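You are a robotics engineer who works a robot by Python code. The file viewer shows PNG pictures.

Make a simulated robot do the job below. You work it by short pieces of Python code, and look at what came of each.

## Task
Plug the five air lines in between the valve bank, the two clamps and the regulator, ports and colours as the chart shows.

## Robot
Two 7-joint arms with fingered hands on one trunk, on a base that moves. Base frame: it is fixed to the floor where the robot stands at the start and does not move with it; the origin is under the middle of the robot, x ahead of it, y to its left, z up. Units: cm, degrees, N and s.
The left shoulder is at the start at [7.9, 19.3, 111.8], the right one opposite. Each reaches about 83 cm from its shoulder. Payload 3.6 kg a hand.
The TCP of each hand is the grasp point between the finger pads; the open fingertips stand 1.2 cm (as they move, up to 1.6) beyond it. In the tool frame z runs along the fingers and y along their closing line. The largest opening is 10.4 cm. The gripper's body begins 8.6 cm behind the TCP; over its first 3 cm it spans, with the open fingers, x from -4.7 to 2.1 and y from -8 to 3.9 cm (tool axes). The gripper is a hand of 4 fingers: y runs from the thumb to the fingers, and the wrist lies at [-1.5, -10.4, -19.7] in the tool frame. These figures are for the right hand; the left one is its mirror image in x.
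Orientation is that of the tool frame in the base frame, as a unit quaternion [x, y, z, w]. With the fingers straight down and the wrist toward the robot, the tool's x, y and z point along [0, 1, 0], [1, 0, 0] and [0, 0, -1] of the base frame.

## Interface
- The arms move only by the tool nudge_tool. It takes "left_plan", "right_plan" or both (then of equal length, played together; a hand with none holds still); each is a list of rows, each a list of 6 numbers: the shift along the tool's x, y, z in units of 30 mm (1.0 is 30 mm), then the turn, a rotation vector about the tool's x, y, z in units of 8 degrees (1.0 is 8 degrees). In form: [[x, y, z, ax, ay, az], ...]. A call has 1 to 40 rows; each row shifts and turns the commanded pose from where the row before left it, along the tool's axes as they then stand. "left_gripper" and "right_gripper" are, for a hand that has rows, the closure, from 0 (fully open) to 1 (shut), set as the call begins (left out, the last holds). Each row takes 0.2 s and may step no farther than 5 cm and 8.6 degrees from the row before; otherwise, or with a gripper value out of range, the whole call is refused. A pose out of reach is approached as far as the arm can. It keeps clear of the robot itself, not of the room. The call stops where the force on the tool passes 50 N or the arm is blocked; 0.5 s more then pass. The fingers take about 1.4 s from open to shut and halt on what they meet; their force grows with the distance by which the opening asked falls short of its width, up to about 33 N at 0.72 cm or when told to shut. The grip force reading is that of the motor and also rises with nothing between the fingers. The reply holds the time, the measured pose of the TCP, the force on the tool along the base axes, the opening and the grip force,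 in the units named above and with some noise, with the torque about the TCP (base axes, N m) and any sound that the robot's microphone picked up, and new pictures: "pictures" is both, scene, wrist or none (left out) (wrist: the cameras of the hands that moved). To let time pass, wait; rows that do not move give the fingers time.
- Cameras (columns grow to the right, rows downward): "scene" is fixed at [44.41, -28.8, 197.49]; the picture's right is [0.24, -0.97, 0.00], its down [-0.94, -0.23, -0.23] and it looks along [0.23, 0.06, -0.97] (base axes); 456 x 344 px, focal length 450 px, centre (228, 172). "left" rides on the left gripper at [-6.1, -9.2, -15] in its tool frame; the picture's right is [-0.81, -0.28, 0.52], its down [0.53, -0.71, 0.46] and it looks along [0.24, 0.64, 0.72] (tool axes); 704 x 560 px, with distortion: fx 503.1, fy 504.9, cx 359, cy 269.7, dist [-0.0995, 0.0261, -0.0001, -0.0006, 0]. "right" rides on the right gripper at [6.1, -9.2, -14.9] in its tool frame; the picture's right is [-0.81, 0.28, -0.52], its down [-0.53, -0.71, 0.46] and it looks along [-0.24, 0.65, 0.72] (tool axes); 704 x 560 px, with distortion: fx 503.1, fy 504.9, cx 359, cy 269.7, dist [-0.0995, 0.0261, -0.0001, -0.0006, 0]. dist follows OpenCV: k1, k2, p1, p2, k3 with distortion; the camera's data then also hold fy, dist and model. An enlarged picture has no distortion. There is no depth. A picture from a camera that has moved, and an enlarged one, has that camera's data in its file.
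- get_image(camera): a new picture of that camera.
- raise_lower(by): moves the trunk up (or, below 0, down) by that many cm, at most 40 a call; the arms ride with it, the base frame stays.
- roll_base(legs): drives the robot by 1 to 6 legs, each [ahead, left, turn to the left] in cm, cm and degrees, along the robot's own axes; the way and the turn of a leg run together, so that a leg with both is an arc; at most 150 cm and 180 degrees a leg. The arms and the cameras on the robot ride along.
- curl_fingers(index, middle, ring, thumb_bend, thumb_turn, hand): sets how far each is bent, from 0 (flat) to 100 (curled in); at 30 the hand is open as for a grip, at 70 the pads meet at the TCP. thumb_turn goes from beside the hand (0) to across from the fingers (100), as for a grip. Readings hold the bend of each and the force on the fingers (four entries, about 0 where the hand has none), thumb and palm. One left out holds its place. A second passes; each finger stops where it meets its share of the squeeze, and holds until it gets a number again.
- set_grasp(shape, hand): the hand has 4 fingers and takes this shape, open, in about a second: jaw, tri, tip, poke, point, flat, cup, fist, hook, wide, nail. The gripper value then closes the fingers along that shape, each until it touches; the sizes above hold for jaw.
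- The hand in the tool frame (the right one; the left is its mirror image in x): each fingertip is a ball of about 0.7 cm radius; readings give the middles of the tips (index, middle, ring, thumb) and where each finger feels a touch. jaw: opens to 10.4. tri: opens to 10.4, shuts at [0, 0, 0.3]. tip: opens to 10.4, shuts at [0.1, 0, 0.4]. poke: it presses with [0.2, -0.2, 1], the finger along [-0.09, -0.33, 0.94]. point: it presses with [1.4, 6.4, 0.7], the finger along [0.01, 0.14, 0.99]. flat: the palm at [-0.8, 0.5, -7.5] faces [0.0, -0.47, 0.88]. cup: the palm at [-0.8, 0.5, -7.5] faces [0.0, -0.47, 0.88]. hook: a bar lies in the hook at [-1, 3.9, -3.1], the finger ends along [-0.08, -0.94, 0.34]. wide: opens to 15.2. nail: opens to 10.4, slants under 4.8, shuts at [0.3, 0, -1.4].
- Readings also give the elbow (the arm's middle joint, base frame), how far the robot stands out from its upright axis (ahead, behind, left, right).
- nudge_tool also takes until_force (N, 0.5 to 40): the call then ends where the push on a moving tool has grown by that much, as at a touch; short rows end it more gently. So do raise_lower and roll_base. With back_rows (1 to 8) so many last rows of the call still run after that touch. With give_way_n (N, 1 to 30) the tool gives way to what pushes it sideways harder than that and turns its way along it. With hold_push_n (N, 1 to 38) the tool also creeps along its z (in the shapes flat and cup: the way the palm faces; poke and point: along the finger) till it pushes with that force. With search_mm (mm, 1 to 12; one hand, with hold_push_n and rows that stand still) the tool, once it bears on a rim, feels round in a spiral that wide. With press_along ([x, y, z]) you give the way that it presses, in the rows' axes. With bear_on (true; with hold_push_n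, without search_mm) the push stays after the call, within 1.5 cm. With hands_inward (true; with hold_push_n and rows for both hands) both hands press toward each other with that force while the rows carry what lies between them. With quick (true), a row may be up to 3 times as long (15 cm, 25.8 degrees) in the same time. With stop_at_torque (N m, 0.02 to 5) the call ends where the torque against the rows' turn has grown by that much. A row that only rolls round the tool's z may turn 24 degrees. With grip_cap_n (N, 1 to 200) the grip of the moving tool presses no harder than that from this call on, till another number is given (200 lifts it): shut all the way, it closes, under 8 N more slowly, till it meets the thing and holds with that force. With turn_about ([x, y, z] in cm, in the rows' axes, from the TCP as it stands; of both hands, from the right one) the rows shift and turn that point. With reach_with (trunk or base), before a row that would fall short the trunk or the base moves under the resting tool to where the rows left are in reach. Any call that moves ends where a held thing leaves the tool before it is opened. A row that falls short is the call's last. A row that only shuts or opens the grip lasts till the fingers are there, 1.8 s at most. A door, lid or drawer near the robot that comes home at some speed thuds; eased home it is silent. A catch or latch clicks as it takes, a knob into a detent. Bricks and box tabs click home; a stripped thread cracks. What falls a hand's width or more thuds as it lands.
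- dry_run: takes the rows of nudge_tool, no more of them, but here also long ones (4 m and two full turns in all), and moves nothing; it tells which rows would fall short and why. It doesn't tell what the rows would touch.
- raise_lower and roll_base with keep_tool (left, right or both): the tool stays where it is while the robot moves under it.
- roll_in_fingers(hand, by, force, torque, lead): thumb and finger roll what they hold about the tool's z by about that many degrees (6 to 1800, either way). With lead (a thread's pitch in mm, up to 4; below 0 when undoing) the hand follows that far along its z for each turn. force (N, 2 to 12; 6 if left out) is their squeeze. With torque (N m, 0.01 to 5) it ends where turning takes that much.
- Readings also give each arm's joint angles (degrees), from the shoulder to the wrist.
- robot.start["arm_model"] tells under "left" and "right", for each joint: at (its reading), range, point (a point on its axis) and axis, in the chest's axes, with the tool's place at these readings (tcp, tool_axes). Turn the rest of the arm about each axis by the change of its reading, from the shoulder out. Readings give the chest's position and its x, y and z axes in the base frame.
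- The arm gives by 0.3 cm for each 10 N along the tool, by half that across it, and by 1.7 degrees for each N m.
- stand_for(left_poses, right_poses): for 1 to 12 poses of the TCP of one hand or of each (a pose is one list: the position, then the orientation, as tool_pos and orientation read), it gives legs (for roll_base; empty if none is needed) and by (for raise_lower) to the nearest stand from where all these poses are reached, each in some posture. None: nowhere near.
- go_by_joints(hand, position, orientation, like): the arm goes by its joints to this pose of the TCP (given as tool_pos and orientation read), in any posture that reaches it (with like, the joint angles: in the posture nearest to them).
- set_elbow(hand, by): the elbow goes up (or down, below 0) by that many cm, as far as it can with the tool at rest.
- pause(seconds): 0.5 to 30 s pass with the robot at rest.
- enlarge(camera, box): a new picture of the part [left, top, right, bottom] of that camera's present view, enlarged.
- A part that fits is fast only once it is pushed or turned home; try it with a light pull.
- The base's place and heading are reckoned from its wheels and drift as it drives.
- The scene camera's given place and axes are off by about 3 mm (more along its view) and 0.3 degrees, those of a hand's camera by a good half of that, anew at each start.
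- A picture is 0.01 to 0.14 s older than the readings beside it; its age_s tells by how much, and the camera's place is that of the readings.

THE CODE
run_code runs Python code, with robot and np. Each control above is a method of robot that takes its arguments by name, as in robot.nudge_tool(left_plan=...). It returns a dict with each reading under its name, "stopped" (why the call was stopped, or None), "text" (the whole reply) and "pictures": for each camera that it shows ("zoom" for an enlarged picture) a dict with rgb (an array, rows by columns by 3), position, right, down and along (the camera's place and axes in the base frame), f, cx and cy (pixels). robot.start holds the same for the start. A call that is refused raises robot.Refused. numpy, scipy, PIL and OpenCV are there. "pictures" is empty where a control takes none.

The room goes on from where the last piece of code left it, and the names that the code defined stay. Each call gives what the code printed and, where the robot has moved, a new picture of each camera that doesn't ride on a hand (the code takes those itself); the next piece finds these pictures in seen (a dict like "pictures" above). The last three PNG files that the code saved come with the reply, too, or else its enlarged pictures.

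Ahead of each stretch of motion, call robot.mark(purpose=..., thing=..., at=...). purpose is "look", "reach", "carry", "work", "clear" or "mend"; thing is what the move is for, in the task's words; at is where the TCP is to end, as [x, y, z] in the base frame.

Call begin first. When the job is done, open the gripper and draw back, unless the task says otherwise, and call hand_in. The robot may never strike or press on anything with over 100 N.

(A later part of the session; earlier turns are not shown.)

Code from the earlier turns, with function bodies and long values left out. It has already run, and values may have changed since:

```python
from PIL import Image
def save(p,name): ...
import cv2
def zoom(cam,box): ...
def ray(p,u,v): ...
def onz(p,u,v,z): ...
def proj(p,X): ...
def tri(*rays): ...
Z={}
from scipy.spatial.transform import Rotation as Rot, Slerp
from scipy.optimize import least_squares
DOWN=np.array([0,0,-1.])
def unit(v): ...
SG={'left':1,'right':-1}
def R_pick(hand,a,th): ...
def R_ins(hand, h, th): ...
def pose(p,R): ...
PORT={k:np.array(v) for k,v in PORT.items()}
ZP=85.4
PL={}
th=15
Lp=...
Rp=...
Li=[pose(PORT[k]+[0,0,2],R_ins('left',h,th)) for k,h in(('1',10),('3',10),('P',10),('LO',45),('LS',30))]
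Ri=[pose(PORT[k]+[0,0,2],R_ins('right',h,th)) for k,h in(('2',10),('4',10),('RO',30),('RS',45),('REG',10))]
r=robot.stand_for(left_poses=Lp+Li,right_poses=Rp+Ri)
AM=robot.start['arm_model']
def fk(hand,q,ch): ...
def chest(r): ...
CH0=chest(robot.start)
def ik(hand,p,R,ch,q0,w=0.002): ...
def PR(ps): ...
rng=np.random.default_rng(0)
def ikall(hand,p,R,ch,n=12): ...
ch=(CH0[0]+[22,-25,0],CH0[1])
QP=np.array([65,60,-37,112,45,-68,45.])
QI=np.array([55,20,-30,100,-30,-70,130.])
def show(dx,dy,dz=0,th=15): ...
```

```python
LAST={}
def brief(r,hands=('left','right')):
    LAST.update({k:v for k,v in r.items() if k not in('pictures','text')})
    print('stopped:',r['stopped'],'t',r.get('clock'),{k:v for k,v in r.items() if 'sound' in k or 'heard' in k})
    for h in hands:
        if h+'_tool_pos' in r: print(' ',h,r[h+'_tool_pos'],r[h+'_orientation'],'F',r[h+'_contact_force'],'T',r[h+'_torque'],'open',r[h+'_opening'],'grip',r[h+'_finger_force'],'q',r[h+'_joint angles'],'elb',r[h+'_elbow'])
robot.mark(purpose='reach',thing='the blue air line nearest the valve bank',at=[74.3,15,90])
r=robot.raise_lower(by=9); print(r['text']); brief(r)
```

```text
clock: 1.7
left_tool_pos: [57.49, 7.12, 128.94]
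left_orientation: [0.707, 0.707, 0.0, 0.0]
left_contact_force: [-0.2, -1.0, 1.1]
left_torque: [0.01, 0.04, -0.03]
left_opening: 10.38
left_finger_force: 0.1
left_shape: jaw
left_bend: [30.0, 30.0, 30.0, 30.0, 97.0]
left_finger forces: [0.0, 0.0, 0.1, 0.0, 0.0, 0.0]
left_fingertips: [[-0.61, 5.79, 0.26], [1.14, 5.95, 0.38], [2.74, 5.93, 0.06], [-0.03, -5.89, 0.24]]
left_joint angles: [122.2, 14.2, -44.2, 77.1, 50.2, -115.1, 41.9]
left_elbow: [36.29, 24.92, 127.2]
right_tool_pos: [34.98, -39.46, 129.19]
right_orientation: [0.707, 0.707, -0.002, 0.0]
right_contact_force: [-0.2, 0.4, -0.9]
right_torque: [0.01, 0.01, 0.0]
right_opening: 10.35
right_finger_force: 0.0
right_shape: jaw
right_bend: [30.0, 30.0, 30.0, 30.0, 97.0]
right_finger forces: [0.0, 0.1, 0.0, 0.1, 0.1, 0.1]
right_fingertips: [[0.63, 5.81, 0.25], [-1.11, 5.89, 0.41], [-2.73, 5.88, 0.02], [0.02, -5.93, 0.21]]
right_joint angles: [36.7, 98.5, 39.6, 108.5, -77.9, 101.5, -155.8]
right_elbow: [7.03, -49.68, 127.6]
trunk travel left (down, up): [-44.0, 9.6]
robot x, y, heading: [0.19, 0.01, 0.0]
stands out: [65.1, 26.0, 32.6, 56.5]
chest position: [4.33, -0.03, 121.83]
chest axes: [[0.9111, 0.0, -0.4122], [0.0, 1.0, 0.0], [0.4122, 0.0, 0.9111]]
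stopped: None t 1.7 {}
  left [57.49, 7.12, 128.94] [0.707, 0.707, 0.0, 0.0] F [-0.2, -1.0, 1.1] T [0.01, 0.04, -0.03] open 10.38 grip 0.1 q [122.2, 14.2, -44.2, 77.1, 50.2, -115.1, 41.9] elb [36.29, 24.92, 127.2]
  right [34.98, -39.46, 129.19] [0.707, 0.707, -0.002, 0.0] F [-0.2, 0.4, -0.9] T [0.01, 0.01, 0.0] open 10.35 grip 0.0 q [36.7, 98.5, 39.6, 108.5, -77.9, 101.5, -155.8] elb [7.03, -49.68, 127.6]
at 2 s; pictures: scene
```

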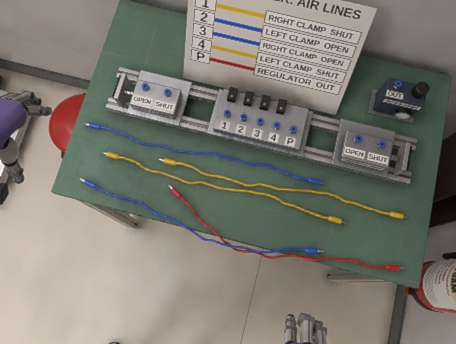

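```python
CH0=chest(r)
for h in('left','right'): print(fk(h,r[h+'_joint angles'],CH0)[0])
show(21,-27); show(25,-27)
for c in('left','right'):
    z=robot.get_image(camera=c); p=z['pictures'][c]; save(p,c+'.png')
print([k for k in z.keys()])
```

```text
[ 57.6    7.13 128.89]
[ 35.01 -39.48 129.16]
base 21 -27 0
   left B1 [ 62.  68. -53.  96.  38. -53.  33.] 0.0 0.0 [ 37.  20. 111.]
   left Y2 [ 81.  51. -82. 118.  23. -84.  68.] 0.0 0.0 [ 46.  15. 109.]
   left B2 [ 29.  95. -44. 127.  18. -40.  61.] 0.0 0.0 [ 29.  23. 122.]
   left R [ 59.  59. -65. 133.  20. -69.  38.] 0.0 0.0 [ 39.  18. 107.]
   right B1 [ 83.  45. -81. 109.  25. -80.  63.] 0.0 0.0 [ 48. -66. 109.]
   right Y2 [ 54.  74. -50. 109.  34. -54.  40.] 0.0 0.0 [ 34. -76. 113.]
   right B2 [ 50.  63. -65. 144.   8. -86.  60.] 0.0 0.0 [ 35. -73. 107.]
   right R [ 36. 100. -56. 128.  11. -35.  69.] 0.0 0.0 [ 28. -77. 124.]
   left 1 10 [ 43.  -1. -34.  92. -59. -70. 147.] 0.0 0.0 [ 39. -10.  92.]
   left 3 0 [ 55. -13. -47.  69. -63. -89. 161.] 0.0 0.0 [ 44. -17.  96.]
   left P 0 [ 67. -23. -58.  48. -53. -94. 172.] 0.3 1.0 [ 47. -22. 101.]
   left P 70 [ 52.  10. -39.  87.  10. -25.  96.] 0.0 0.0 [44. -4. 95.]
   left LO 45 [ 36.  30.  -0.  92.  44. -26.  68.] 0.0 0.0 [35.  8. 95.]
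   left LS 10 [ 37.   6. -10. 100. -45. -51. 130.] 0.0 0.0 [37. -5. 91.]
   right 2 0 [ 60. -17. -51.  61. -61. -91. 165.] 0.0 0.0 [ 46. -35.  98.]
   right 2 70 [ 50.  16. -35.  90.  22. -24.  87.] 0.0 0.0 [ 43. -53.  95.]
   right 4 0 [ 50.  -8. -41.  79. -65. -84. 156.] 0.0 0.0 [ 42. -40.  94.]
   right RO 10 [ 35.   6.  -8. 103. -43. -51. 128.] 0.0 0.0 [ 36. -49.  91.]
   right RS 45 [ 34.  31.   2.  94.  46. -26.  66.] 0.0 0.0 [ 34. -62.  95.]
   right REG 10 [ 65.   4.   4.  60. -45. -32. 126.] 0.0 0.0 [ 50. -48.  99.]
   right REG 30 [ 65.  16.  -3.  59.  10. -21.  86.] 0.0 0.0 [ 49. -55. 100.]
base 25 -27 0
   left B1 [ 54.  74. -49. 105.  36. -52.  39.] 0.0 0.0 [ 38.  22. 113.]
   left Y2 [ 78.  54. -82. 126.  20. -87.  71.] 0.0 0.0 [ 48.  16. 109.]
   left B2 [ 35. 101. -58. 133.   6. -39.  73.] 0.0 0.0 [ 32.  23. 125.]
   left R [ 52.  61. -63. 140.  15. -71.  41.] 0.0 0.0 [ 40.  18. 106.]
   right B1 [ 81.  48. -83. 118.  23. -84.  67.] 0.0 0.0 [ 51. -68. 109.]
   right Y2 [ 42.  80. -44. 117.  30. -52.  47.] 0.0 0.0 [ 35. -77. 115.]
   right B2 [ 12.  42. -26. 144.  -1. -88.  31.] 2.4 2.4 [ 29. -66.  97.]
   right R [ 40. 105. -67. 133.  -2. -35.  80.] 0.0 0.0 [ 31. -77. 127.]
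   left 1 10 [ 36.  -0. -35. 101. -62. -71. 144.] 0.0 0.0 [ 40. -10.  91.]
   left 3 0 [ 48. -12. -47.  79. -68. -91. 157.] 0.0 0.0 [ 45. -16.  94.]
   left P 0 [ 58. -22. -56.  58. -61. -98. 168.] 0.0 0.0 [ 48. -22.  99.]
   left P 70 [ 45.  11. -38.  96.   5. -29.  97.] 0.0 0.0 [44. -4. 93.]
   left LO 45 [ 28.  30.   5. 101.  43. -28.  69.] 0.0 0.0 [36.  8. 94.]
   left LS 10 [ 30.   6. -10. 109. -44. -53. 128.] 0.0 0.0 [37. -5. 90.]
   right 2 0 [ 52. -16. -50.  72. -67. -94. 161.] 0.0 0.0 [ 46. -36.  96.]
   right 2 70 [ 43.  16. -33.  99.  17. -28.  88.] 0.0 0.0 [ 43. -54.  93.]
   right 4 0 [ 43.  -7. -41.  89. -69. -85. 152.] 0.0 0.0 [ 43. -40.  93.]
   right RO 10 [ 28.   6.  -8. 111. -43. -52. 127.] 0.0 0.0 [ 36. -49.  90.]
   right RS 45 [ 25.  31.   7. 102.  45. -27.  68.] 0.0 0.0 [ 35. -63.  94.]
   right REG 10 [ 56.   6.   1.  75. -38. -38. 122.] 0.0 0.0 [ 50. -50.  96.]
   right REG 30 [ 55.  17.  -0.  74.   9. -27.  88.] 0.0 0.0 [ 49. -56.  97.]
['stopped', 'text', 'taken', 'pictures']
at 2 s; pictures: left.png, right.png
```

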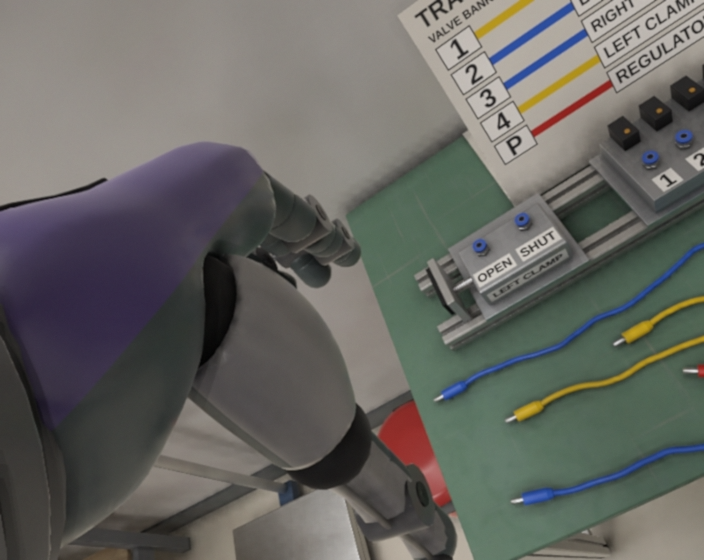

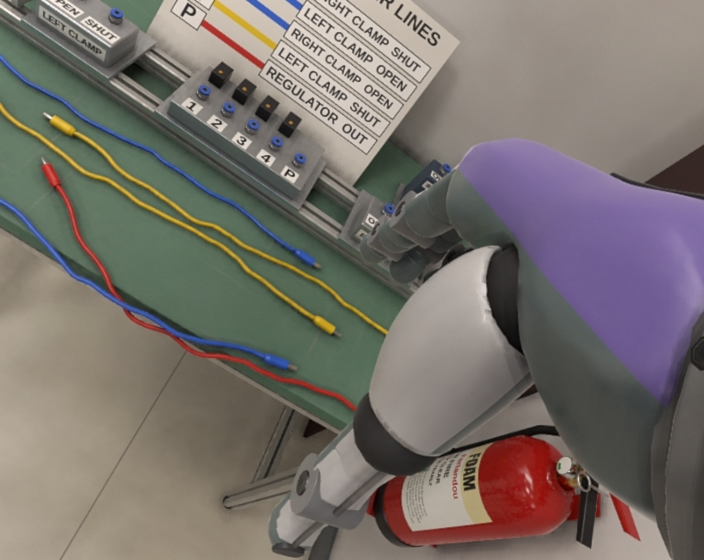

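```python
Z['s_all']=zoom('scene',[70,110,410,290])
r=robot.roll_base(legs=[[20,-27,0]]); brief(r); print(r['robot x, y, heading'],r['chest position'],r['chest axes'])
H={}
for c in('left','right'):
    z=robot.get_image(camera=c); p=z['pictures'][c]; H[c]=p; save(p,c+'.png')
```

```text
stopped: None t 5.0 {}
  left [78.35, -20.06, 128.86] [0.709, 0.706, 0.001, 0.0] F [0.9, -0.6, 0.8] T [0.03, 0.02, 0.01] open 10.38 grip 0.0 q [122.3, 14.1, -44.2, 77.0, 50.1, -115.0, 41.8] elb [56.9, -2.26, 127.38]
  right [55.47, -66.42, 129.34] [0.709, 0.705, -0.002, 0.001] F [-0.1, -1.3, -0.4] T [0.0, 0.02, -0.02] open 10.35 grip 0.1 q [36.7, 98.6, 39.7, 108.5, -77.9, 101.5, -155.7] elb [27.13, -76.59, 127.81]
[20.83, -26.6, -0.3] [25.03, -26.95, 121.89] [[0.911, -0.0038, -0.4124], [0.0043, 1.0, 0.0003], [0.4124, -0.0021, 0.911]]
at 5 s; pictures: scene, left.png, right.png
```

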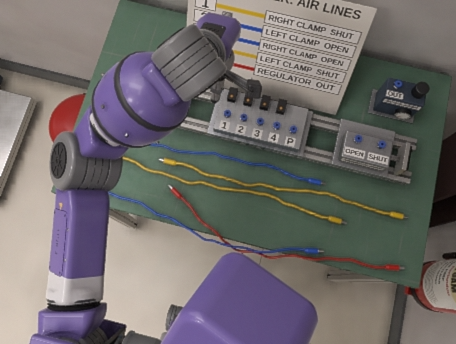

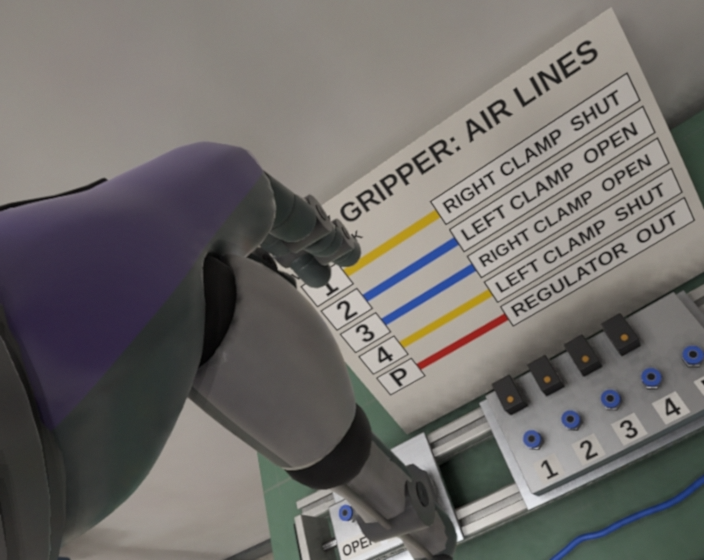

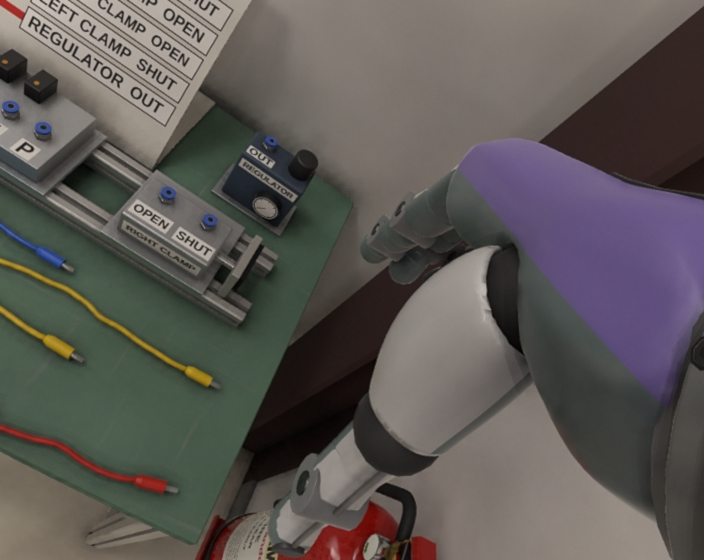

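```python
from scipy import ndimage as ndi
def find_hole(zp,uv):
    im=zp['rgb'].astype(float); R_,G_,B_=im[...,0],im[...,1],im[...,2]
    blue=(B_>R_*1.5+5)&(B_>G_*1.3)&(B_>60)
    blue=ndi.binary_opening(blue,iterations=1)
    lab,n=ndi.label(blue); best=None
    for i in range(1,n+1):
        m=lab==i
        if m.sum()<60: continue
        f=ndi.binary_fill_holes(m); hole=f&~m
        l2,n2=ndi.label(hole)
        if n2==0: continue
        sz=ndi.sum(hole,l2,range(1,n2+1)); j=np.argmax(sz)+1
        if sz.max()<0.08*f.sum() or sz.max()>0.45*f.sum(): continue
        hm=l2==j
        if B_[hm].mean()>0.8*B_[m].mean(): continue
        yy,xx=np.nonzero(hm); c=np.array([xx.mean()+.5,yy.mean()+.5])
        d=np.linalg.norm(c-uv)
        if best is None or d<best[0]: best=(d,c,hm.sum(),f.sum())
    return best
SIZE={'scene':(456,344),'left':(704,560),'right':(704,560)}
def zoom_at(cam,p,X,half_cm):
    uv=proj(p,X); d=(np.array(X)-p['position'])@p['along']; W,Hh=SIZE[cam]
    hw=max(p['f']*half_cm/d,W/12); hh=hw*Hh/W
    l=np.clip(uv[0]-hw,0,W-2*hw); t=np.clip(uv[1]-hh,0,Hh-2*hh)
    return zoom(cam,[int(l),int(t),int(min(W,l+2*hw)),int(min(Hh,t+2*hh))])
OBS=[]
def add_obs(cam,zp,name,uv,epoch=1):
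    OBS.append(dict(cam=cam,name=name,o=np.array(zp['position'],float),M=np.column_stack([zp['right'],zp['down'],zp['along']]),xy=np.array([(uv[0]-zp['cx'])/zp['f'],(uv[1]-zp['cy'])/zp['f']]),epoch=epoch,t=LAST.get('clock',0)))
def scan_ports(cam,names=None,tol=0.9):
    p=robot.get_image(camera=cam)['pictures'][cam]; W,Hh=SIZE[cam]; got={}
    for k in names or PORT:
        X=PORT[k]; d=(X-p['position'])@p['along']
        if d<5: continue
        uv=proj(p,X); dd=X-p['position']
        if not(8<uv[0]<W-8 and 8<uv[1]<Hh-8) or d/np.linalg.norm(dd)<0.7: continue
        zp=zoom_at(cam,p,X,2.5); u0=proj(zp,X); b=find_hole(zp,u0)
        if b is None or b[0]*d/zp['f']>tol: continue
        add_obs(cam,zp,k,b[1]); got[k]=((b[1]-u0)*d/zp['f']).round(2)
    print(cam,got); return p
for c in('left','right','scene'): scan_ports(c,tol=1.5)
# the start pictures (before the drive)
for cam,key,names in(('scene','s_bank','1234P'),('right','r_bank','1234P'),('left','l_bank','12'),('scene','s_L',['LO','LS']),('left','l_L',['LO','LS']),('scene','s_RC',['RO','RS']),('scene','s_RG',['REG']),('right','r_R',['RO','REG'])):
    for k in names:
        u0=proj(Z[key],PORT[k]); b=find_hole(Z[key],u0); print(key,k,u0,None if b is None else b[1])
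        if b is not None and b[0]<15: add_obs(cam,Z[key],k,b[1],epoch=0)
```

```text
left {'1': array([-0.03, -0.4 ]), '2': array([-0.04, -0.4 ]), '3': array([-0.03, -0.41]), '4': array([-0.03, -0.41]), 'P': array([-0.02, -0.4 ]), 'LO': array([-0.03, -0.4 ])}
right {'P': array([0.72, 0.12]), 'RO': array([0.61, 0.06]), 'RS': array([0.6 , 0.08]), 'REG': array([0.54, 0.17])}
scene {'1': array([-0.  ,  0.03]), '2': array([-0.01,  0.  ]), '3': array([-0.  , -0.01]), '4': array([-0.01, -0.02]), 'P': array([-0.  , -0.02]), 'RO': array([ 0.  , -0.03]), 'RS': array([ 0.03, -0.02]), 'REG': array([-0.04,  0.02])}
s_bank 1 [ 59.52 132.16] [ 59.31 132.68]
s_bank 2 [137.43 151.77] [137.28 151.83]
s_bank 3 [215.73 171.28] [215.65 171.09]
s_bank 4 [294.43 190.71] [294.1  190.42]
s_bank P [373.29 210.17] [373.16 209.74]
r_bank 1 [155.92 102.9 ] [157.49 103.21]
r_bank 2 [262.5  183.33] [264.09 183.38]
r_bank 3 [366.07 261.27] [367.67 261.23]
r_bank 4 [466.73 336.8 ] [468.01 336.65]
r_bank P [564.26 409.99] [565.5 410. ]
l_bank 1 [327.87 346.28] [326.29 349.78]
l_bank 2 [510.9  231.66] [510.06 234.43]
s_L LO [189.44 113.54] [190.73 115.38]
s_L LS [295.82 140.12] [296.9 141.4]
l_L LO [153.84 266.82] [149.22 267.63]
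l_L LS [372.3  127.59] [368.7  127.34]
s_RC RO [142.05 141.77] [142.26 140.95]
s_RC RS [283.53 176.18] [284.21 175.68]
s_RG REG [202.7   93.83] [201.58  94.37]
r_R RO [252.55 340.92] [255.15 340.1 ]
r_R REG [587.08 104.24] [588.16 105.98]
at 5 s; pictures: 058_zoom.png, 059_zoom.png, 060_zoom.png
```

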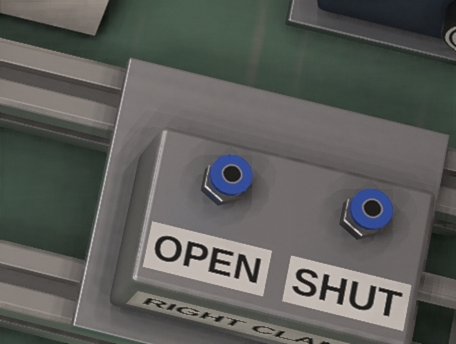

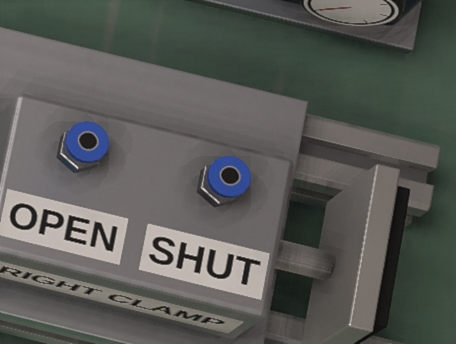

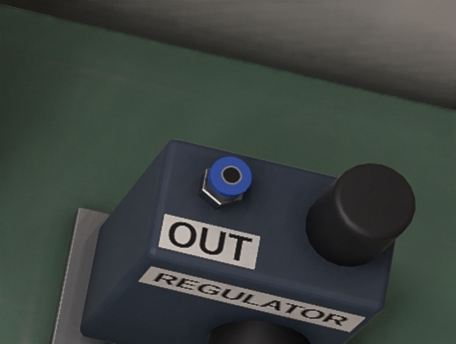

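```python
CAL=dict(D=np.zeros(3),scene=np.zeros(6),left=np.zeros(6),right=np.zeros(6))
def cam_fix(cam,o,M,epoch,cal=None,ex=None):
    cal=cal or CAL; e=cal[cam] if ex is None else cal[cam]+ex
    o=o+M@e[:3]; M=M@Rot.from_rotvec(np.radians(e[3:])).as_matrix()
    if cam=='scene' or epoch==0:
        D=cal['D']; Rz=Rot.from_euler('z',D[2],degrees=True).as_matrix(); c=np.array([20,-27,0.])
        o=Rz@(o-c)+c+[D[0],D[1],0]; M=Rz@M
    return o,M
def fix(cam,p,epoch=1):
    q=dict(p); o,M=cam_fix(cam,np.array(p['position'],float),np.column_stack([p['right'],p['down'],p['along']]),epoch)
    q['position']=o; q['right'],q['down'],q['along']=M.T; return q
def bundle(verbose=True):
    names=list(PORT); views=sorted({(o['cam'],o['epoch'],o['t'] if o['epoch'] else 0) for o in OBS if o['cam']!='scene'})
    def unpack(v):
        return dict(D=v[:3],scene=v[3:9],left=v[9:15],right=v[15:21]),dict(zip(names,v[21:21+3*len(names)].reshape(-1,3))),dict(zip(views,v[21+3*len(names):].reshape(-1,6)))
    def f(v):
        cal,P,ex=unpack(v); res=[]; cache={}
        for o in OBS:
            vk=(o['cam'],o['epoch'],o['t'] if o['epoch'] else 0)
            if vk not in cache: cache[vk]=cam_fix(o['cam'],o['o'],o['M'],o['epoch'],cal,ex.get(vk))
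            oo,M=cache[vk]; d=M.T@(P[o['name']]-oo); res+=list((d[:2]/d[2]-o['xy'])*d[2]/0.025)
        res+=list(cal['D']/[1,1,1])+list(cal['scene']/[.3,.3,.5,.3,.3,.3])+list(cal['left']/[.17,.17,.25,.17,.17,.17])+list(cal['right']/[.17,.17,.25,.17,.17,.17])
        for k in views: res+=list(ex[k]/[.03,.03,.03,.06,.06,.06])
        zs=np.array([P[k][2] for k in '1234P']); res+=list((zs-zs.mean())/.01)
        zs=np.array([P[k][2] for k in('LO','LS','RO','RS')]); res+=list((zs-zs.mean())/.02)
        return np.array(res)
    v0=np.r_[CAL['D'],CAL['scene'],CAL['left'],CAL['right'],np.concatenate([PORT[k] for k in names]),np.zeros(6*len(views))]
    s=least_squares(f,v0); cal,P,ex=unpack(s.x); CAL.update(cal); PORT.update({k:v.copy() for k,v in P.items()})
    sd=np.sqrt(np.diag(np.linalg.inv(s.jac.T@s.jac))); _,Ps,_=unpack(sd)
    if verbose:
        print('rms',np.sqrt(np.mean(s.fun[:2*len(OBS)]**2)).round(2),'max',np.abs(s.fun[:2*len(OBS)]).max().round(1),'cost',round(2*s.cost,1),'n',len(OBS),cal)
        for k in names: print(' ',k,P[k],Ps[k])
bundle()
```

```text
rms 0.17 max 0.5 cost 6.0 n 39 {'D': array([ 0.33, -0.33, -0.03]), 'scene': array([-0.  ,  0.08, -0.29,  0.05, -0.05,  0.07]), 'left': array([ 0.07, -0.05,  0.16, -0.05,  0.03, -0.07]), 'right': array([-0.05, -0.04, -0.15,  0.01, -0.02, -0.01])}
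  1 [ 83.91 -19.37  92.6 ] [0.22 0.21 0.35]
  2 [ 83.84 -23.57  92.6 ] [0.22 0.2  0.35]
  3 [ 83.77 -27.77  92.6 ] [0.22 0.18 0.35]
  4 [ 83.69 -31.96  92.6 ] [0.22 0.17 0.35]
  P [ 83.62 -36.16  92.6 ] [0.22 0.16 0.35]
  LO [85.51  2.13 93.75] [0.24 0.32 0.35]
  LS [85.41 -3.68 93.75] [0.24 0.29 0.35]
  RO [ 84.56 -51.87  93.75] [0.22 0.15 0.35]
  RS [ 84.45 -57.67  93.75] [0.23 0.16 0.35]
  REG [ 99.74 -58.43  96.14] [0.3  0.17 0.37]
at 5 s; pictures: none, as the robot has not moved
```

```python
def cur(hand): return np.array(LAST[hand+'_tool_pos']),Rot.from_quat(LAST[hand+'_orientation']).as_matrix()
def fing(hand): print(' ',hand,'bend',LAST[hand+'_bend'],'tips',LAST[hand+'_fingertips'],'ff',LAST[hand+'_finger forces'],{k:v for k,v in LAST.items() if k.startswith(hand) and 'touch' in k})
r=robot.set_grasp(shape='tri',hand='left'); brief(r,('left',)); fing('left')
z=robot.get_image(camera='left'); save(z['pictures']['left'],'left.png')
```

```text
stopped: None t 5.9 {}
  left [78.32, -20.03, 128.88] [0.709, 0.706, 0.001, 0.0] F [0.3, 0.2, 0.1] T [-0.03, -0.01, 0.0] open 10.19 grip 0.1 q [122.3, 14.1, -44.2, 77.0, 50.1, -115.0, 41.8] elb [56.9, -2.26, 127.38]
  left bend [31.0, 30.0, 91.0, 30.0, 97.0] tips [[-0.91, 5.76, 0.27], [0.93, 5.94, 0.4], [2.46, -0.8, -4.91], [-0.03, -5.89, 0.24]] ff [0.1, 0.0, 0.1, 0.1, 0.0, 0.1] {}
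at 6 s; pictures: scene, left.png
```

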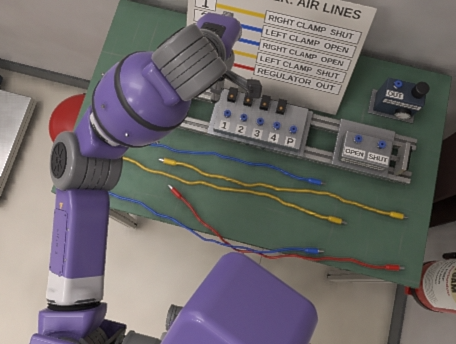

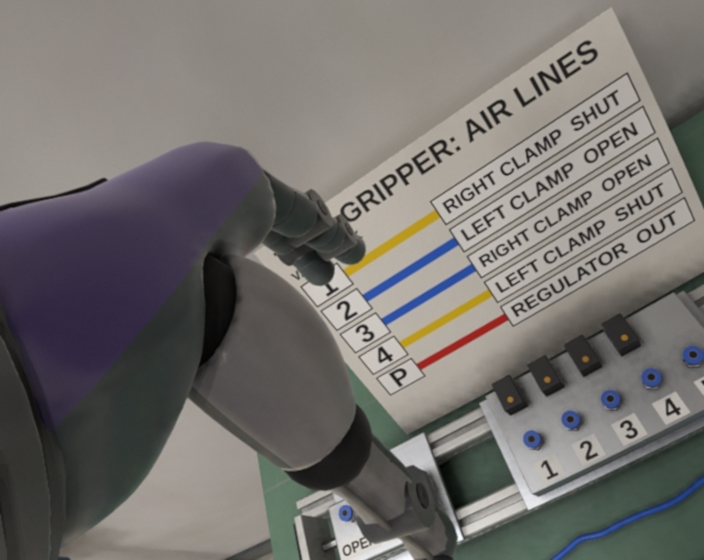

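```python
from scipy.interpolate import PchipInterpolator, CubicSpline
def ang(Ra,Rb): return np.degrees(np.linalg.norm(Rot.from_matrix(Ra.T@Rb).as_rotvec()))
def knots(w,v,om): return np.r_[0,np.cumsum([max(np.linalg.norm(b[0]-a[0])/v,ang(a[1],b[1])/om,1e-3) for a,b in zip(w[:-1],w[1:])])]
def ease(N):
    k=min(3,max(1,N//3)); sp=np.array([min(1,(i+1)/(k+1),(N-i)/(k+1)) for i in range(N)]); return np.cumsum(sp)/sp.sum()
def sample(w,kn,N):
    s=ease(N)*kn[-1]; s[-1]=kn[-1]
    P=PchipInterpolator(kn,np.array([x[0] for x in w]))(s); Rs=Slerp(kn,Rot.from_matrix([x[1] for x in w]))(np.clip(s,0,kn[-1])).as_matrix()
    return list(zip(P,Rs))
def torows(start,ps):
    rows=[]; p,R=start
    for P,T in ps:
        rows.append([float(x) for x in np.r_[R.T@(P-p)/3,np.degrees(Rot.from_matrix(R.T@T).as_rotvec())/8]]); p,R=P,T
    return rows
def plan(left=None,right=None,v=3.2,om=7.0,nmin=1):
    W={h:[cur(h)]+[(np.array(p,float),R) for p,R in w] for h,w in(('left',left),('right',right)) if w}
    K={h:knots(w,v,om) for h,w in W.items()}; c=max(k[-1] for k in K.values())
    N=max(nmin,int(np.ceil(c+min(3,c))))
    while True:
        rows={h:torows(W[h][0],sample(W[h],K[h],N)) for h in W}
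        if all(np.linalg.norm(x[:3])*3<4.9 and np.linalg.norm(x[3:])*8<8.5 for rr in rows.values() for x in rr): break
        N+=1
    return {h+'_plan':rr for h,rr in rows.items()}
def dry(**k):
    pl=plan(**k); r=robot.dry_run(**pl); print(len(list(pl.values())[0]),'rows:',r['text']); return r
def go(left=None,right=None,v=3.2,om=7.0,nmin=1,**kw):
    pl=plan(left,right,v,om,nmin); N=len(list(pl.values())[0]); assert N<=40,N
    r=robot.nudge_tool(**pl,**kw); brief(r,[k[:-5] for k in pl])
    for h,w in(('left',left),('right',right)):
        if w: p,R=cur(h); print('  ',h,'err',p-np.array(w[-1][0]),round(ang(R,w[-1][1]),2),'rows',N)
    if r['stopped']: print(r['text'])
    return r
def toR(X): # start frame -> present frame
    D=CAL['D']; c=np.array([20,-27,0.]); return Rot.from_euler('z',D[2],degrees=True).apply(np.array(X)-c)+c+[D[0],D[1],0]
PLN={k:(toR(t),toR(b)) for k,(t,b) in PL.items()}
t,b=PLN['B1','left']; aL=unit(t-b); gL=t-aL*3.2; RL=R_pick('left',aL,15)
t,b=PLN['B1','right']; aR=unit(t-b); gR=t-aR*3.1; RR=R_pick('right',aR,45)
print(gL,gR)
dry(left=[(gL+[0,-3,16],RL),(gL+[0,0,7],RL)])
dry(right=[(gR+[0,0,8],RR)])
CH=chest(LAST)
for th in(30,40,45):
  print('theta',th)
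  for hand in('left','right'):
    for n in('B1','Y2','Y1','B2','R'):
        t,b=PLN[n,hand]; q,e,a,pts=ik(hand,(t+b)/2,R_pick(hand,t-b,th),CH,QP); print('  ',hand,n,q.round(),round(e,1),round(a,1),pts[3].round(),pts[5].round())
```

```text
[74.67 13.77 85.4 ] [ 73.71 -44.73  85.4 ]
19 rows: every row is in reach
left fingertips at the last pose, as now bent (base frame): [[80.4, 13.0, 91.9], [80.4, 14.8, 92.2], [73.8, 15.0, 97.8], [68.7, 13.8, 92.2]]
18 rows: right hand would fall short: row 16, 17, 18 (row 16: joint 1, 2 at its end (1 is at the shoulder); short by 0.8 cm and 1.0 degrees; another posture of the arm reaches the last pose; with reach_with the robot looks for a place from which the rows are in reach)
right fingertips at the last pose, as now bent (base frame): [[79.5, -44.4, 92.7], [79.7, -45.7, 93.8], [79.7, -46.6, 95.3], [67.8, -45.0, 93.2]]
theta 30
   left B1 [ 66.  63. -60.  99.  21. -65.  37.] 0.0 0.0 [ 39.  19. 110.] [ 64.   6. 103.]
   left Y2 [ 85.  41. -88. 112.  18. -97.  65.] 0.0 0.0 [ 49.  11. 109.] [ 60. -16. 103.]
   left Y1 [ 64.  65. -65. 118.  15. -78.  49.] 0.0 0.0 [ 38.  20. 110.] [ 57.  -1. 103.]
   left B2 [ 25.  83. -39. 131.   7. -63.  52.] 0.0 0.0 [ 29.  23. 116.] [ 48.   5. 103.]
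   left R [ 38.  42. -47. 133.  -1. -84.  17.] 0.0 0.0 [35. 12. 98.] [ 49. -13. 103.]
   right B1 [ 79.  36. -78. 104.  15. -94.  54.] 0.0 0.0 [ 49. -62. 106.] [ 63. -37. 103.]
   right Y2 [ 60.  68. -58. 110.  18. -67.  42.] 0.0 0.0 [ 36. -74. 111.] [ 59. -59. 103.]
   right Y1 [ 78.  53. -85. 123.  14. -96.  64.] 0.0 0.0 [ 44. -70. 109.] [ 55. -43. 103.]
   right B2 [  8.  11. -18. 141. -26. -87.  -5.] 0.0 0.0 [ 21. -51.  91.] [ 45. -41. 103.]
   right R [ 22.  93. -43. 132.   3. -57.  63.] 0.0 0.0 [ 29. -77. 120.] [ 46. -61. 103.]
theta 40
   left B1 [ 64.  58. -60.  99.  10. -73.  36.] 0.0 0.0 [ 40.  18. 108.] [ 64.   3. 101.]
   left Y2 [ 36.   5. -25. 108. -38. -92.   3.] 0.0 0.0 [36. -6. 91.] [ 60. -19. 101.]
   left Y1 [ 57.  59. -60. 117.   4. -87.  42.] 0.0 0.0 [ 38.  18. 106.] [ 57.  -4. 101.]
   left B2 [ 12.  70. -24. 132.  -4. -74.  37.] 0.0 0.0 [ 27.  21. 109.] [ 47.   2. 101.]
   left R [ 17.  16. -27. 132. -22. -77. -15.] 0.0 0.0 [26. -0. 91.] [ 48. -15. 101.]
   right B1 [ 42.   4. -27. 100. -35. -89.   4.] 0.0 0.0 [ 39. -47.  92.] [ 63. -34. 101.]
   right Y2 [ 57.  63. -58. 110.   8. -76.  39.] 0.0 0.0 [ 37. -73. 108.] [ 59. -56. 101.]
   right Y1 [ 30.  19. -26. 120. -29. -96.   8.] 0.0 0.0 [ 32. -55.  92.] [ 55. -41. 101.]
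   right B2 [  6.   8. -23. 137. -40. -83.  -8.] 0.0 0.0 [ 20. -49.  91.] [ 44. -39. 101.]
   right R [ 16.  84. -36. 133.  -5. -70.  54.] 0.0 0.0 [ 28. -77. 116.] [ 45. -58. 101.]
theta 45
   left B1 [ 52.  51. -42.  98.  -0. -77.  25.] 0.0 0.0 [ 39.  15. 103.] [ 64.   2. 100.]
   left Y2 [ 35.   2. -25. 106. -45. -90.   0.] 0.0 0.0 [35. -8. 91.] [ 60. -20. 100.]
   left Y1 [ 37.  44. -33. 116. -11. -89.  21.] 0.0 0.0 [34. 13. 99.] [ 57.  -5. 100.]
   left B2 [  5.  53. -11. 132. -12. -75.  19.] 0.0 0.0 [ 23.  17. 102.] [ 47.   0. 100.]
   left R [ 20.  21. -34. 131. -28. -79.  -9.] 0.0 0.0 [27.  2. 91.] [ 47. -16. 100.]
   right B1 [ 42.   3. -28.  98. -40. -89.   3.] 0.0 0.0 [ 39. -47.  92.] [ 63. -33. 100.]
   right Y2 [ 41.  53. -36. 110.  -3. -80.  24.] 0.0 0.0 [ 35. -70. 102.] [ 59. -55. 100.]
   right Y1 [ 27.  10. -22. 118. -40. -91.  -1.] 0.0 0.0 [ 31. -51.  90.] [ 55. -39. 100.]
   right B2 [  8.  11. -28. 135. -46. -85.  -4.] 0.0 0.0 [ 21. -51.  91.] [ 44. -37. 100.]
   right R [  1.  73. -18. 133. -10. -74.  41.] 0.0 0.0 [ 25. -76. 111.] [ 45. -57. 100.]
at 6 s; pictures: scene
```

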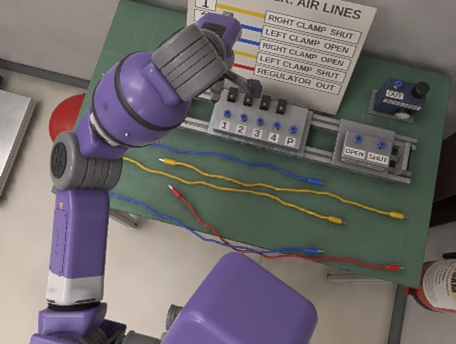

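```python
robot.mark(purpose='reach',thing='left plug of the far blue air line',at=[float(x) for x in gL])
r=go(left=[(gL+[0,-3,16],RL),(gL+[0,0,7],RL)],left_gripper=0.70,pictures='wrist'); fing('left')
save(r['pictures']['left'],'left.png')
```

```text
stopped: None t 10.1 {}
  left [74.67, 13.77, 92.44] [0.7, 0.702, 0.091, -0.095] F [-0.8, -0.2, -0.1] T [-0.05, -0.04, 0.02] open 3.17 grip 0.0 q [88.3, 72.8, -74.8, 101.9, 46.9, -58.3, 36.0] elb [38.09, 21.5, 116.63]
   left err [-0.    0.    0.04] 0.32 rows 19
  left bend [58.0, 58.0, 95.0, 58.0, 100.0] tips [[-0.87, 2.25, 0.32], [0.83, 2.34, 0.43], [2.51, -0.68, -5.49], [-0.02, -2.37, 0.32]] ff [0.0, 0.0, 0.0, 0.0, 0.1, 0.0] {}
at 10 s; pictures: scene, left.png
```

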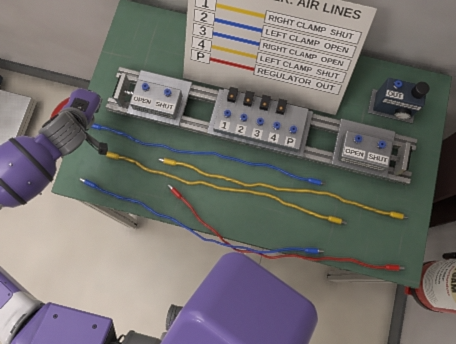

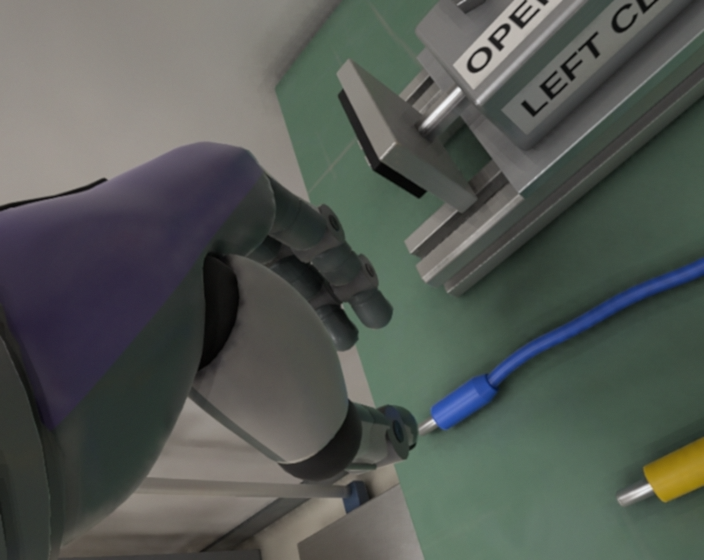

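```python
RR=R_pick('right',aR,40)
robot.mark(purpose='reach',thing='right plug of the far blue air line',at=[float(x) for x in gR])
r=robot.set_grasp(shape='tip',hand='right'); brief(r,('right',)); fing('right')
CH=chest(LAST)
pre=gR+[0,0,14]
q,e,a,pts=ik('right',pre,RR,CH,np.array([75,50,-65,110,10,-80,50.])); print(q,e,a,pts[3])
ps=pose(pre,RR)
try:
    r=robot.go_by_joints(hand='right',position=ps[:3],orientation=ps[3:],like=[float(x) for x in q]); brief(r)
except robot.Refused as ex: print('refused',ex)
p=scan_ports('right'); save(p,'right.png')
```

```text
stopped: None t 11.0 {}
  right [55.42, -66.39, 129.38] [0.709, 0.705, -0.002, 0.001] F [0.4, -0.7, 0.1] T [0.02, 0.0, -0.01] open 9.77 grip 0.0 q [36.7, 98.7, 39.7, 108.4, -77.8, 101.6, -155.8] elb [27.32, -76.64, 127.85]
  right bend [31.0, 90.0, 92.0, 30.0, 97.0] tips [[-0.07, 5.74, 0.22], [-0.92, -0.35, -4.26], [-2.49, -0.84, -5.05], [0.02, -5.93, 0.21]] ff [0.1, 0.0, 0.1, 0.1, 0.0, 0.0] {}
[ 124.25   30.1  -112.18  111.06   46.97  -98.57   67.9 ] 0.0019086274838755002 0.008790746466693212 [ 54.81 -59.61 124.78]
stopped: None t 16.4 {}
  left [74.64, 13.75, 92.44] [0.7, 0.702, 0.091, -0.093] F [0.2, 0.4, -0.3] T [-0.02, -0.01, 0.01] open 3.17 grip 0.1 q [89.0, 73.0, -76.2, 102.0, 46.6, -57.7, 36.7] elb [37.81, 21.41, 116.74]
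  right [73.63, -44.8, 99.4] [0.658, 0.671, -0.239, 0.245] F [0.2, -0.5, 0.4] T [0.03, 0.0, 0.02] open 9.76 grip 0.0 q [120.9, 31.2, -108.4, 111.0, 44.5, -100.8, 65.8] elb [54.45, -60.16, 123.28]
right {'P': array([ 0.08, -0.03]), 'RO': array([ 0.15, -0.04]), 'RS': array([ 0.15, -0.02])}
at 17 s; pictures: scene, right.png
```

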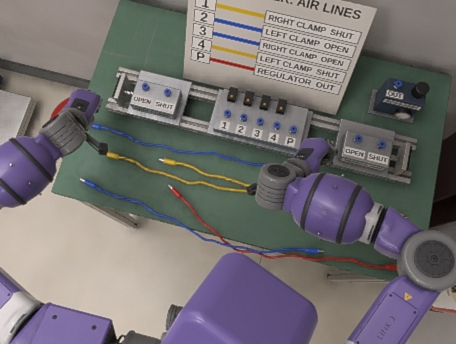

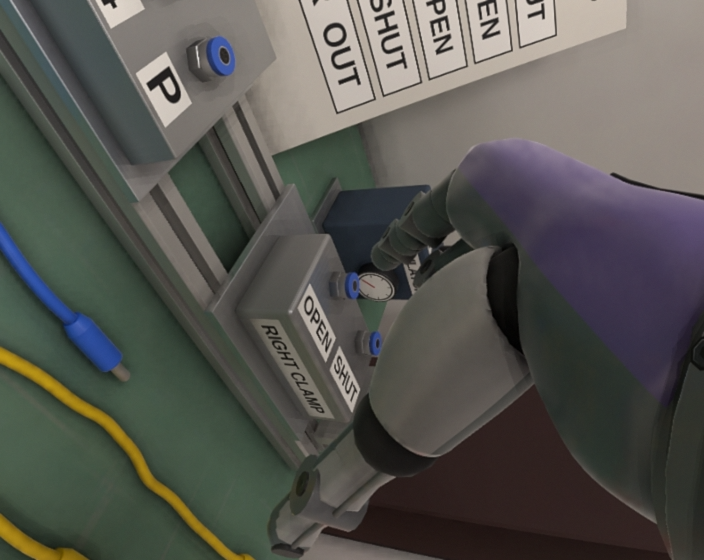

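```python
bundle()
pl=fix('left',robot.get_image(camera='left')['pictures']['left']); pr=fix('right',robot.get_image(camera='right')['pictures']['right'])
def intool(hand,p,u,v,axis,val):
    o,d=ray(p,u,v); P,R=cur(hand); o=R.T@(o-P); d=R.T@d; return o+d*(val-o[axis])/d[axis]
for n,uv,x in(('PIP',(334,222),-1.6),('DIP',(366,268),-1.6),('tip',(377,311),-.87),('thumbIP',(397,431),-.8)): print(n,intool('left',pl,*uv,0,x))
S=fix('scene',Z['s_L'])
print('rail front-left corner top',tri(ray(S,4,209),ray(pl,437,284)),'bottom',tri(ray(S,16,233),ray(pl,458,295)))
print('jaw plate top',tri(ray(S,81,54),ray(pl,349,60)),tri(ray(S,47,177),ray(pl,392,137)))
SB=fix('scene',Z['s_bank'])
print('bank plate corner',tri(ray(SB,418,340),ray(pr,139,197)),'block',tri(ray(SB,399,304),ray(pr,175,160)))
zl=zoom_at('left',pl,gL,3.5); save(zl,'a.png'); zr=zoom_at('right',pr,gR,3.5); save(zr,'b.png')
zf=zoom('left',[230,180,480,480]); save(zf,'c.png')
```

```text
rms 0.2 max 0.7 cost 9.2 n 42 {'D': array([ 0.3 , -0.33, -0.04]), 'scene': array([ 0.01,  0.05, -0.2 ,  0.05, -0.13,  0.04]), 'left': array([ 0.03,  0.01,  0.21, -0.08, -0.02, -0.07]), 'right': array([-0.13, -0.03, -0.06,  0.09, -0.08, -0.02])}
  1 [ 83.88 -19.25  92.57] [0.17 0.14 0.12]
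  2 [ 83.81 -23.45  92.57] [0.17 0.13 0.12]
  3 [ 83.74 -27.64  92.57] [0.17 0.13 0.12]
  4 [ 83.67 -31.83  92.57] [0.16 0.12 0.12]
  P [ 83.59 -36.02  92.57] [0.16 0.12 0.12]
  LO [85.46  2.24 93.75] [0.19 0.18 0.11]
  LS [85.36 -3.57 93.75] [0.18 0.16 0.11]
  RO [ 84.53 -51.72  93.75] [0.16 0.11 0.1 ]
  RS [ 84.43 -57.51  93.75] [0.16 0.11 0.1 ]
  REG [ 99.7  -58.26  96.12] [0.18 0.12 0.12]
PIP [-1.6   4.16 -2.69]
DIP [-1.6   2.79 -1.15]
tip [-0.87  2.02  0.43]
thumbIP [-0.8  -3.51 -1.59]
rail front-left corner top (array([81.  , 13.46, 84.92]), [0.073, 0.073]) bottom (array([79.94, 12.73, 84.4 ]), [0.085, 0.085])
jaw plate top (array([87.37,  8.47, 93.85]), [0.31, 0.31]) (array([80.16,  8.2 , 94.32]), [0.125, 0.125])
bank plate corner (array([ 78.72, -40.01,  88.21]), [0.122, 0.122]) block (array([ 79.42, -38.54,  90.93]), [0.069, 0.069])
at 20 s; pictures: a.png, b.png, c.png
```

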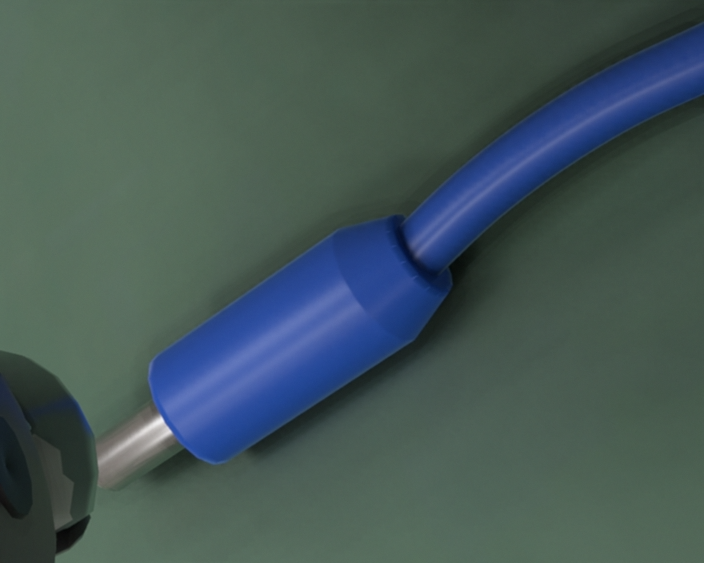

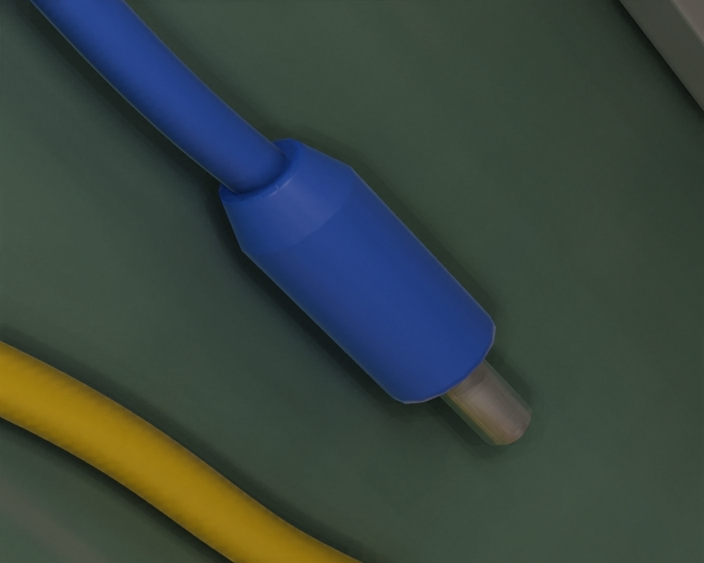

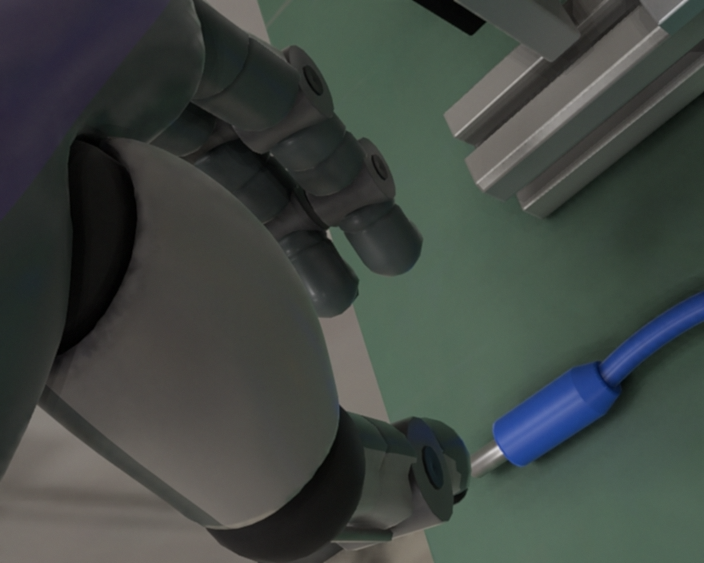

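```python
def cmask(im,col):
    im=im.astype(float); R_,G_,B_=im[...,0],im[...,1],im[...,2]
    if col=='B': m=(B_>G_*1.22+3)&(B_>R_*1.3)
    elif col=='Y': m=(R_>B_*1.7+5)&(G_>B_*1.45+3)&(R_>G_*1.0)&(G_>0.6*R_)
    else: m=(R_>G_*1.5+3)&(R_>B_*1.4)
    m=ndi.binary_opening(m,iterations=1); return ndi.binary_closing(m,iterations=1)
DIM=np.array([0.72,2.6,0.7,0.47])
def frame_of(a):
    e=unit(np.cross(a,[1,0.1,0.2] if abs(a[0])<0.8 else [0,0.2,1])); return e,np.cross(a,e)
def projN(p,X):
    d=X-p['position']; z=d@p['along']; return np.stack([p['cx']+p['f']*(d@p['right'])/z,p['cy']+p['f']*(d@p['down'])/z],-1)
def sil_pts(p,F,a,dim,n=14):
    # outline points of sleeve (3D), as seen from the camera
    rs,Ls,Lc,rc=dim; o=p['position']; v=o-F; vp=v-(v@a)*a; D=np.linalg.norm(vp); e1=vp/D; e2=np.cross(a,e1)
    ph=np.arccos(min(rs/D,.99)); pts=[]
    for s in(1,-1):
        nrm=np.cos(ph)*e1+s*np.sin(ph)*e2
        pts+=[F-a*Ls*t+rs*nrm for t in np.linspace(0.03,0.97,n)]
        pts+=[F-a*(Ls+Lc*t)+(rs+(rc-rs)*t)*nrm for t in np.linspace(.25,.9,4)]
    front=v@a>0; c0=np.pi if front else 0; hw=(np.pi-ph) if front else ph
    pts+=[F+rs*(np.cos(c0+t*hw)*e1+np.sin(c0+t*hw)*e2) for t in np.linspace(-.85,.85,10)]
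    return np.array(pts)
def sdf_of(p,col):
    m=cmask(p['rgb'],col); m=ndi.binary_fill_holes(m)
    return ndi.gaussian_filter(ndi.distance_transform_edt(~m)-ndi.distance_transform_edt(m),0.8)
def fit_plug(pics,col,F0,a0,zfix=None,dimfit=False,prior=(0.5,15),flat=False):
    sd=[sdf_of(p,col) for p in pics]; e1,e2=frame_of(a0)
    def un(v): return F0+v[:3],unit(a0+v[3]*e1+v[4]*e2),(DIM+v[5:9] if dimfit else DIM)
    def f(v,c):
        F,a,dim=un(v); res=[]
        for p,s in zip(pics,sd):
            uv=projN(p,sil_pts(p,F,a,dim)); d=(F-p['position'])@p['along']
            e=ndi.map_coordinates(s,[uv[:,1]-.5,uv[:,0]-.5],order=1,mode='nearest')*d/p['f']
            res+=list(np.sign(e)*np.sqrt(np.log1p((e/c)**2))*c/0.02)
        res+=list(v[:3]/prior[0])+list(v[3:5]/np.radians(prior[1]))
        if zfix is not None: res.append((F[2]-zfix)/0.002)
        if flat: res.append(a[2]/0.001)
        if dimfit: res+=list(v[5:9]/0.3)
        return np.array(res)
    v=np.zeros(9 if dimfit else 5)
    for c in(0.3,0.08,0.025): s=least_squares(f,v,args=(c,),diff_step=None,x_scale=0.1); v=s.x
    F,a,dim=un(v); return F,a,dim,round(2*s.cost,1)
def overlay(p,F,a,dim=None,extra=()):
    dim=DIM if dim is None else dim; im=p['rgb'].copy()
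    for u,v in projN(p,sil_pts(p,F,a,dim)): cv2.circle(im,(int(u),int(v)),2,(255,255,255),-1)
    e1,e2=frame_of(a)
    for u,v in projN(p,np.array([F+a*STEM+0.3*(np.cos(t)*e1+np.sin(t)*e2) for t in np.linspace(0,6.28,16)])): cv2.circle(im,(int(u),int(v)),1,(0,255,255),-1)
    for X in extra:
        u,v=projN(p,np.array(X)); cv2.drawMarker(im,(int(u),int(v)),(255,0,255),cv2.MARKER_CROSS,12,1)
    return im
STEM=1.35
def sv(im,name): Image.fromarray(im).save(name)
t,b=PLN['B1','right']; pics=[fix('right',zr),fix('scene',Z['s_p2']),fix('right',Z['r_p2'],0)]
FR,aR2,dim,c=fit_plug(pics,'B',t-aR*STEM,aR,dimfit=True,flat=True); print(FR,aR2,dim,c)
t,b=PLN['B1','left']; picsL=[fix('left',zl),fix('scene',Z['s_p1']),fix('left',Z['l_p1'],0)]
FL,aL2,dim2,c=fit_plug(picsL,'B',t-aL*STEM,aL,dimfit=True,flat=True); print(FL,aL2,dim2,c)
sv(overlay(pics[0],FR,aR2,dim),'a.png'); sv(overlay(picsL[0],FL,aL2,dim2),'b.png'); sv(overlay(pics[2],FR,aR2,dim),'c.png')
```

```text
[ 73.71 -46.1   85.4 ] [-0.01 -1.   -0.  ] [0.65 2.66 0.59 0.44] 118.6
[74.8  15.97 85.1 ] [ 0.02  1.   -0.  ] [0.67 2.72 0.61 0.39] 322.7
at 20 s; pictures: a.png, b.png, c.png
```

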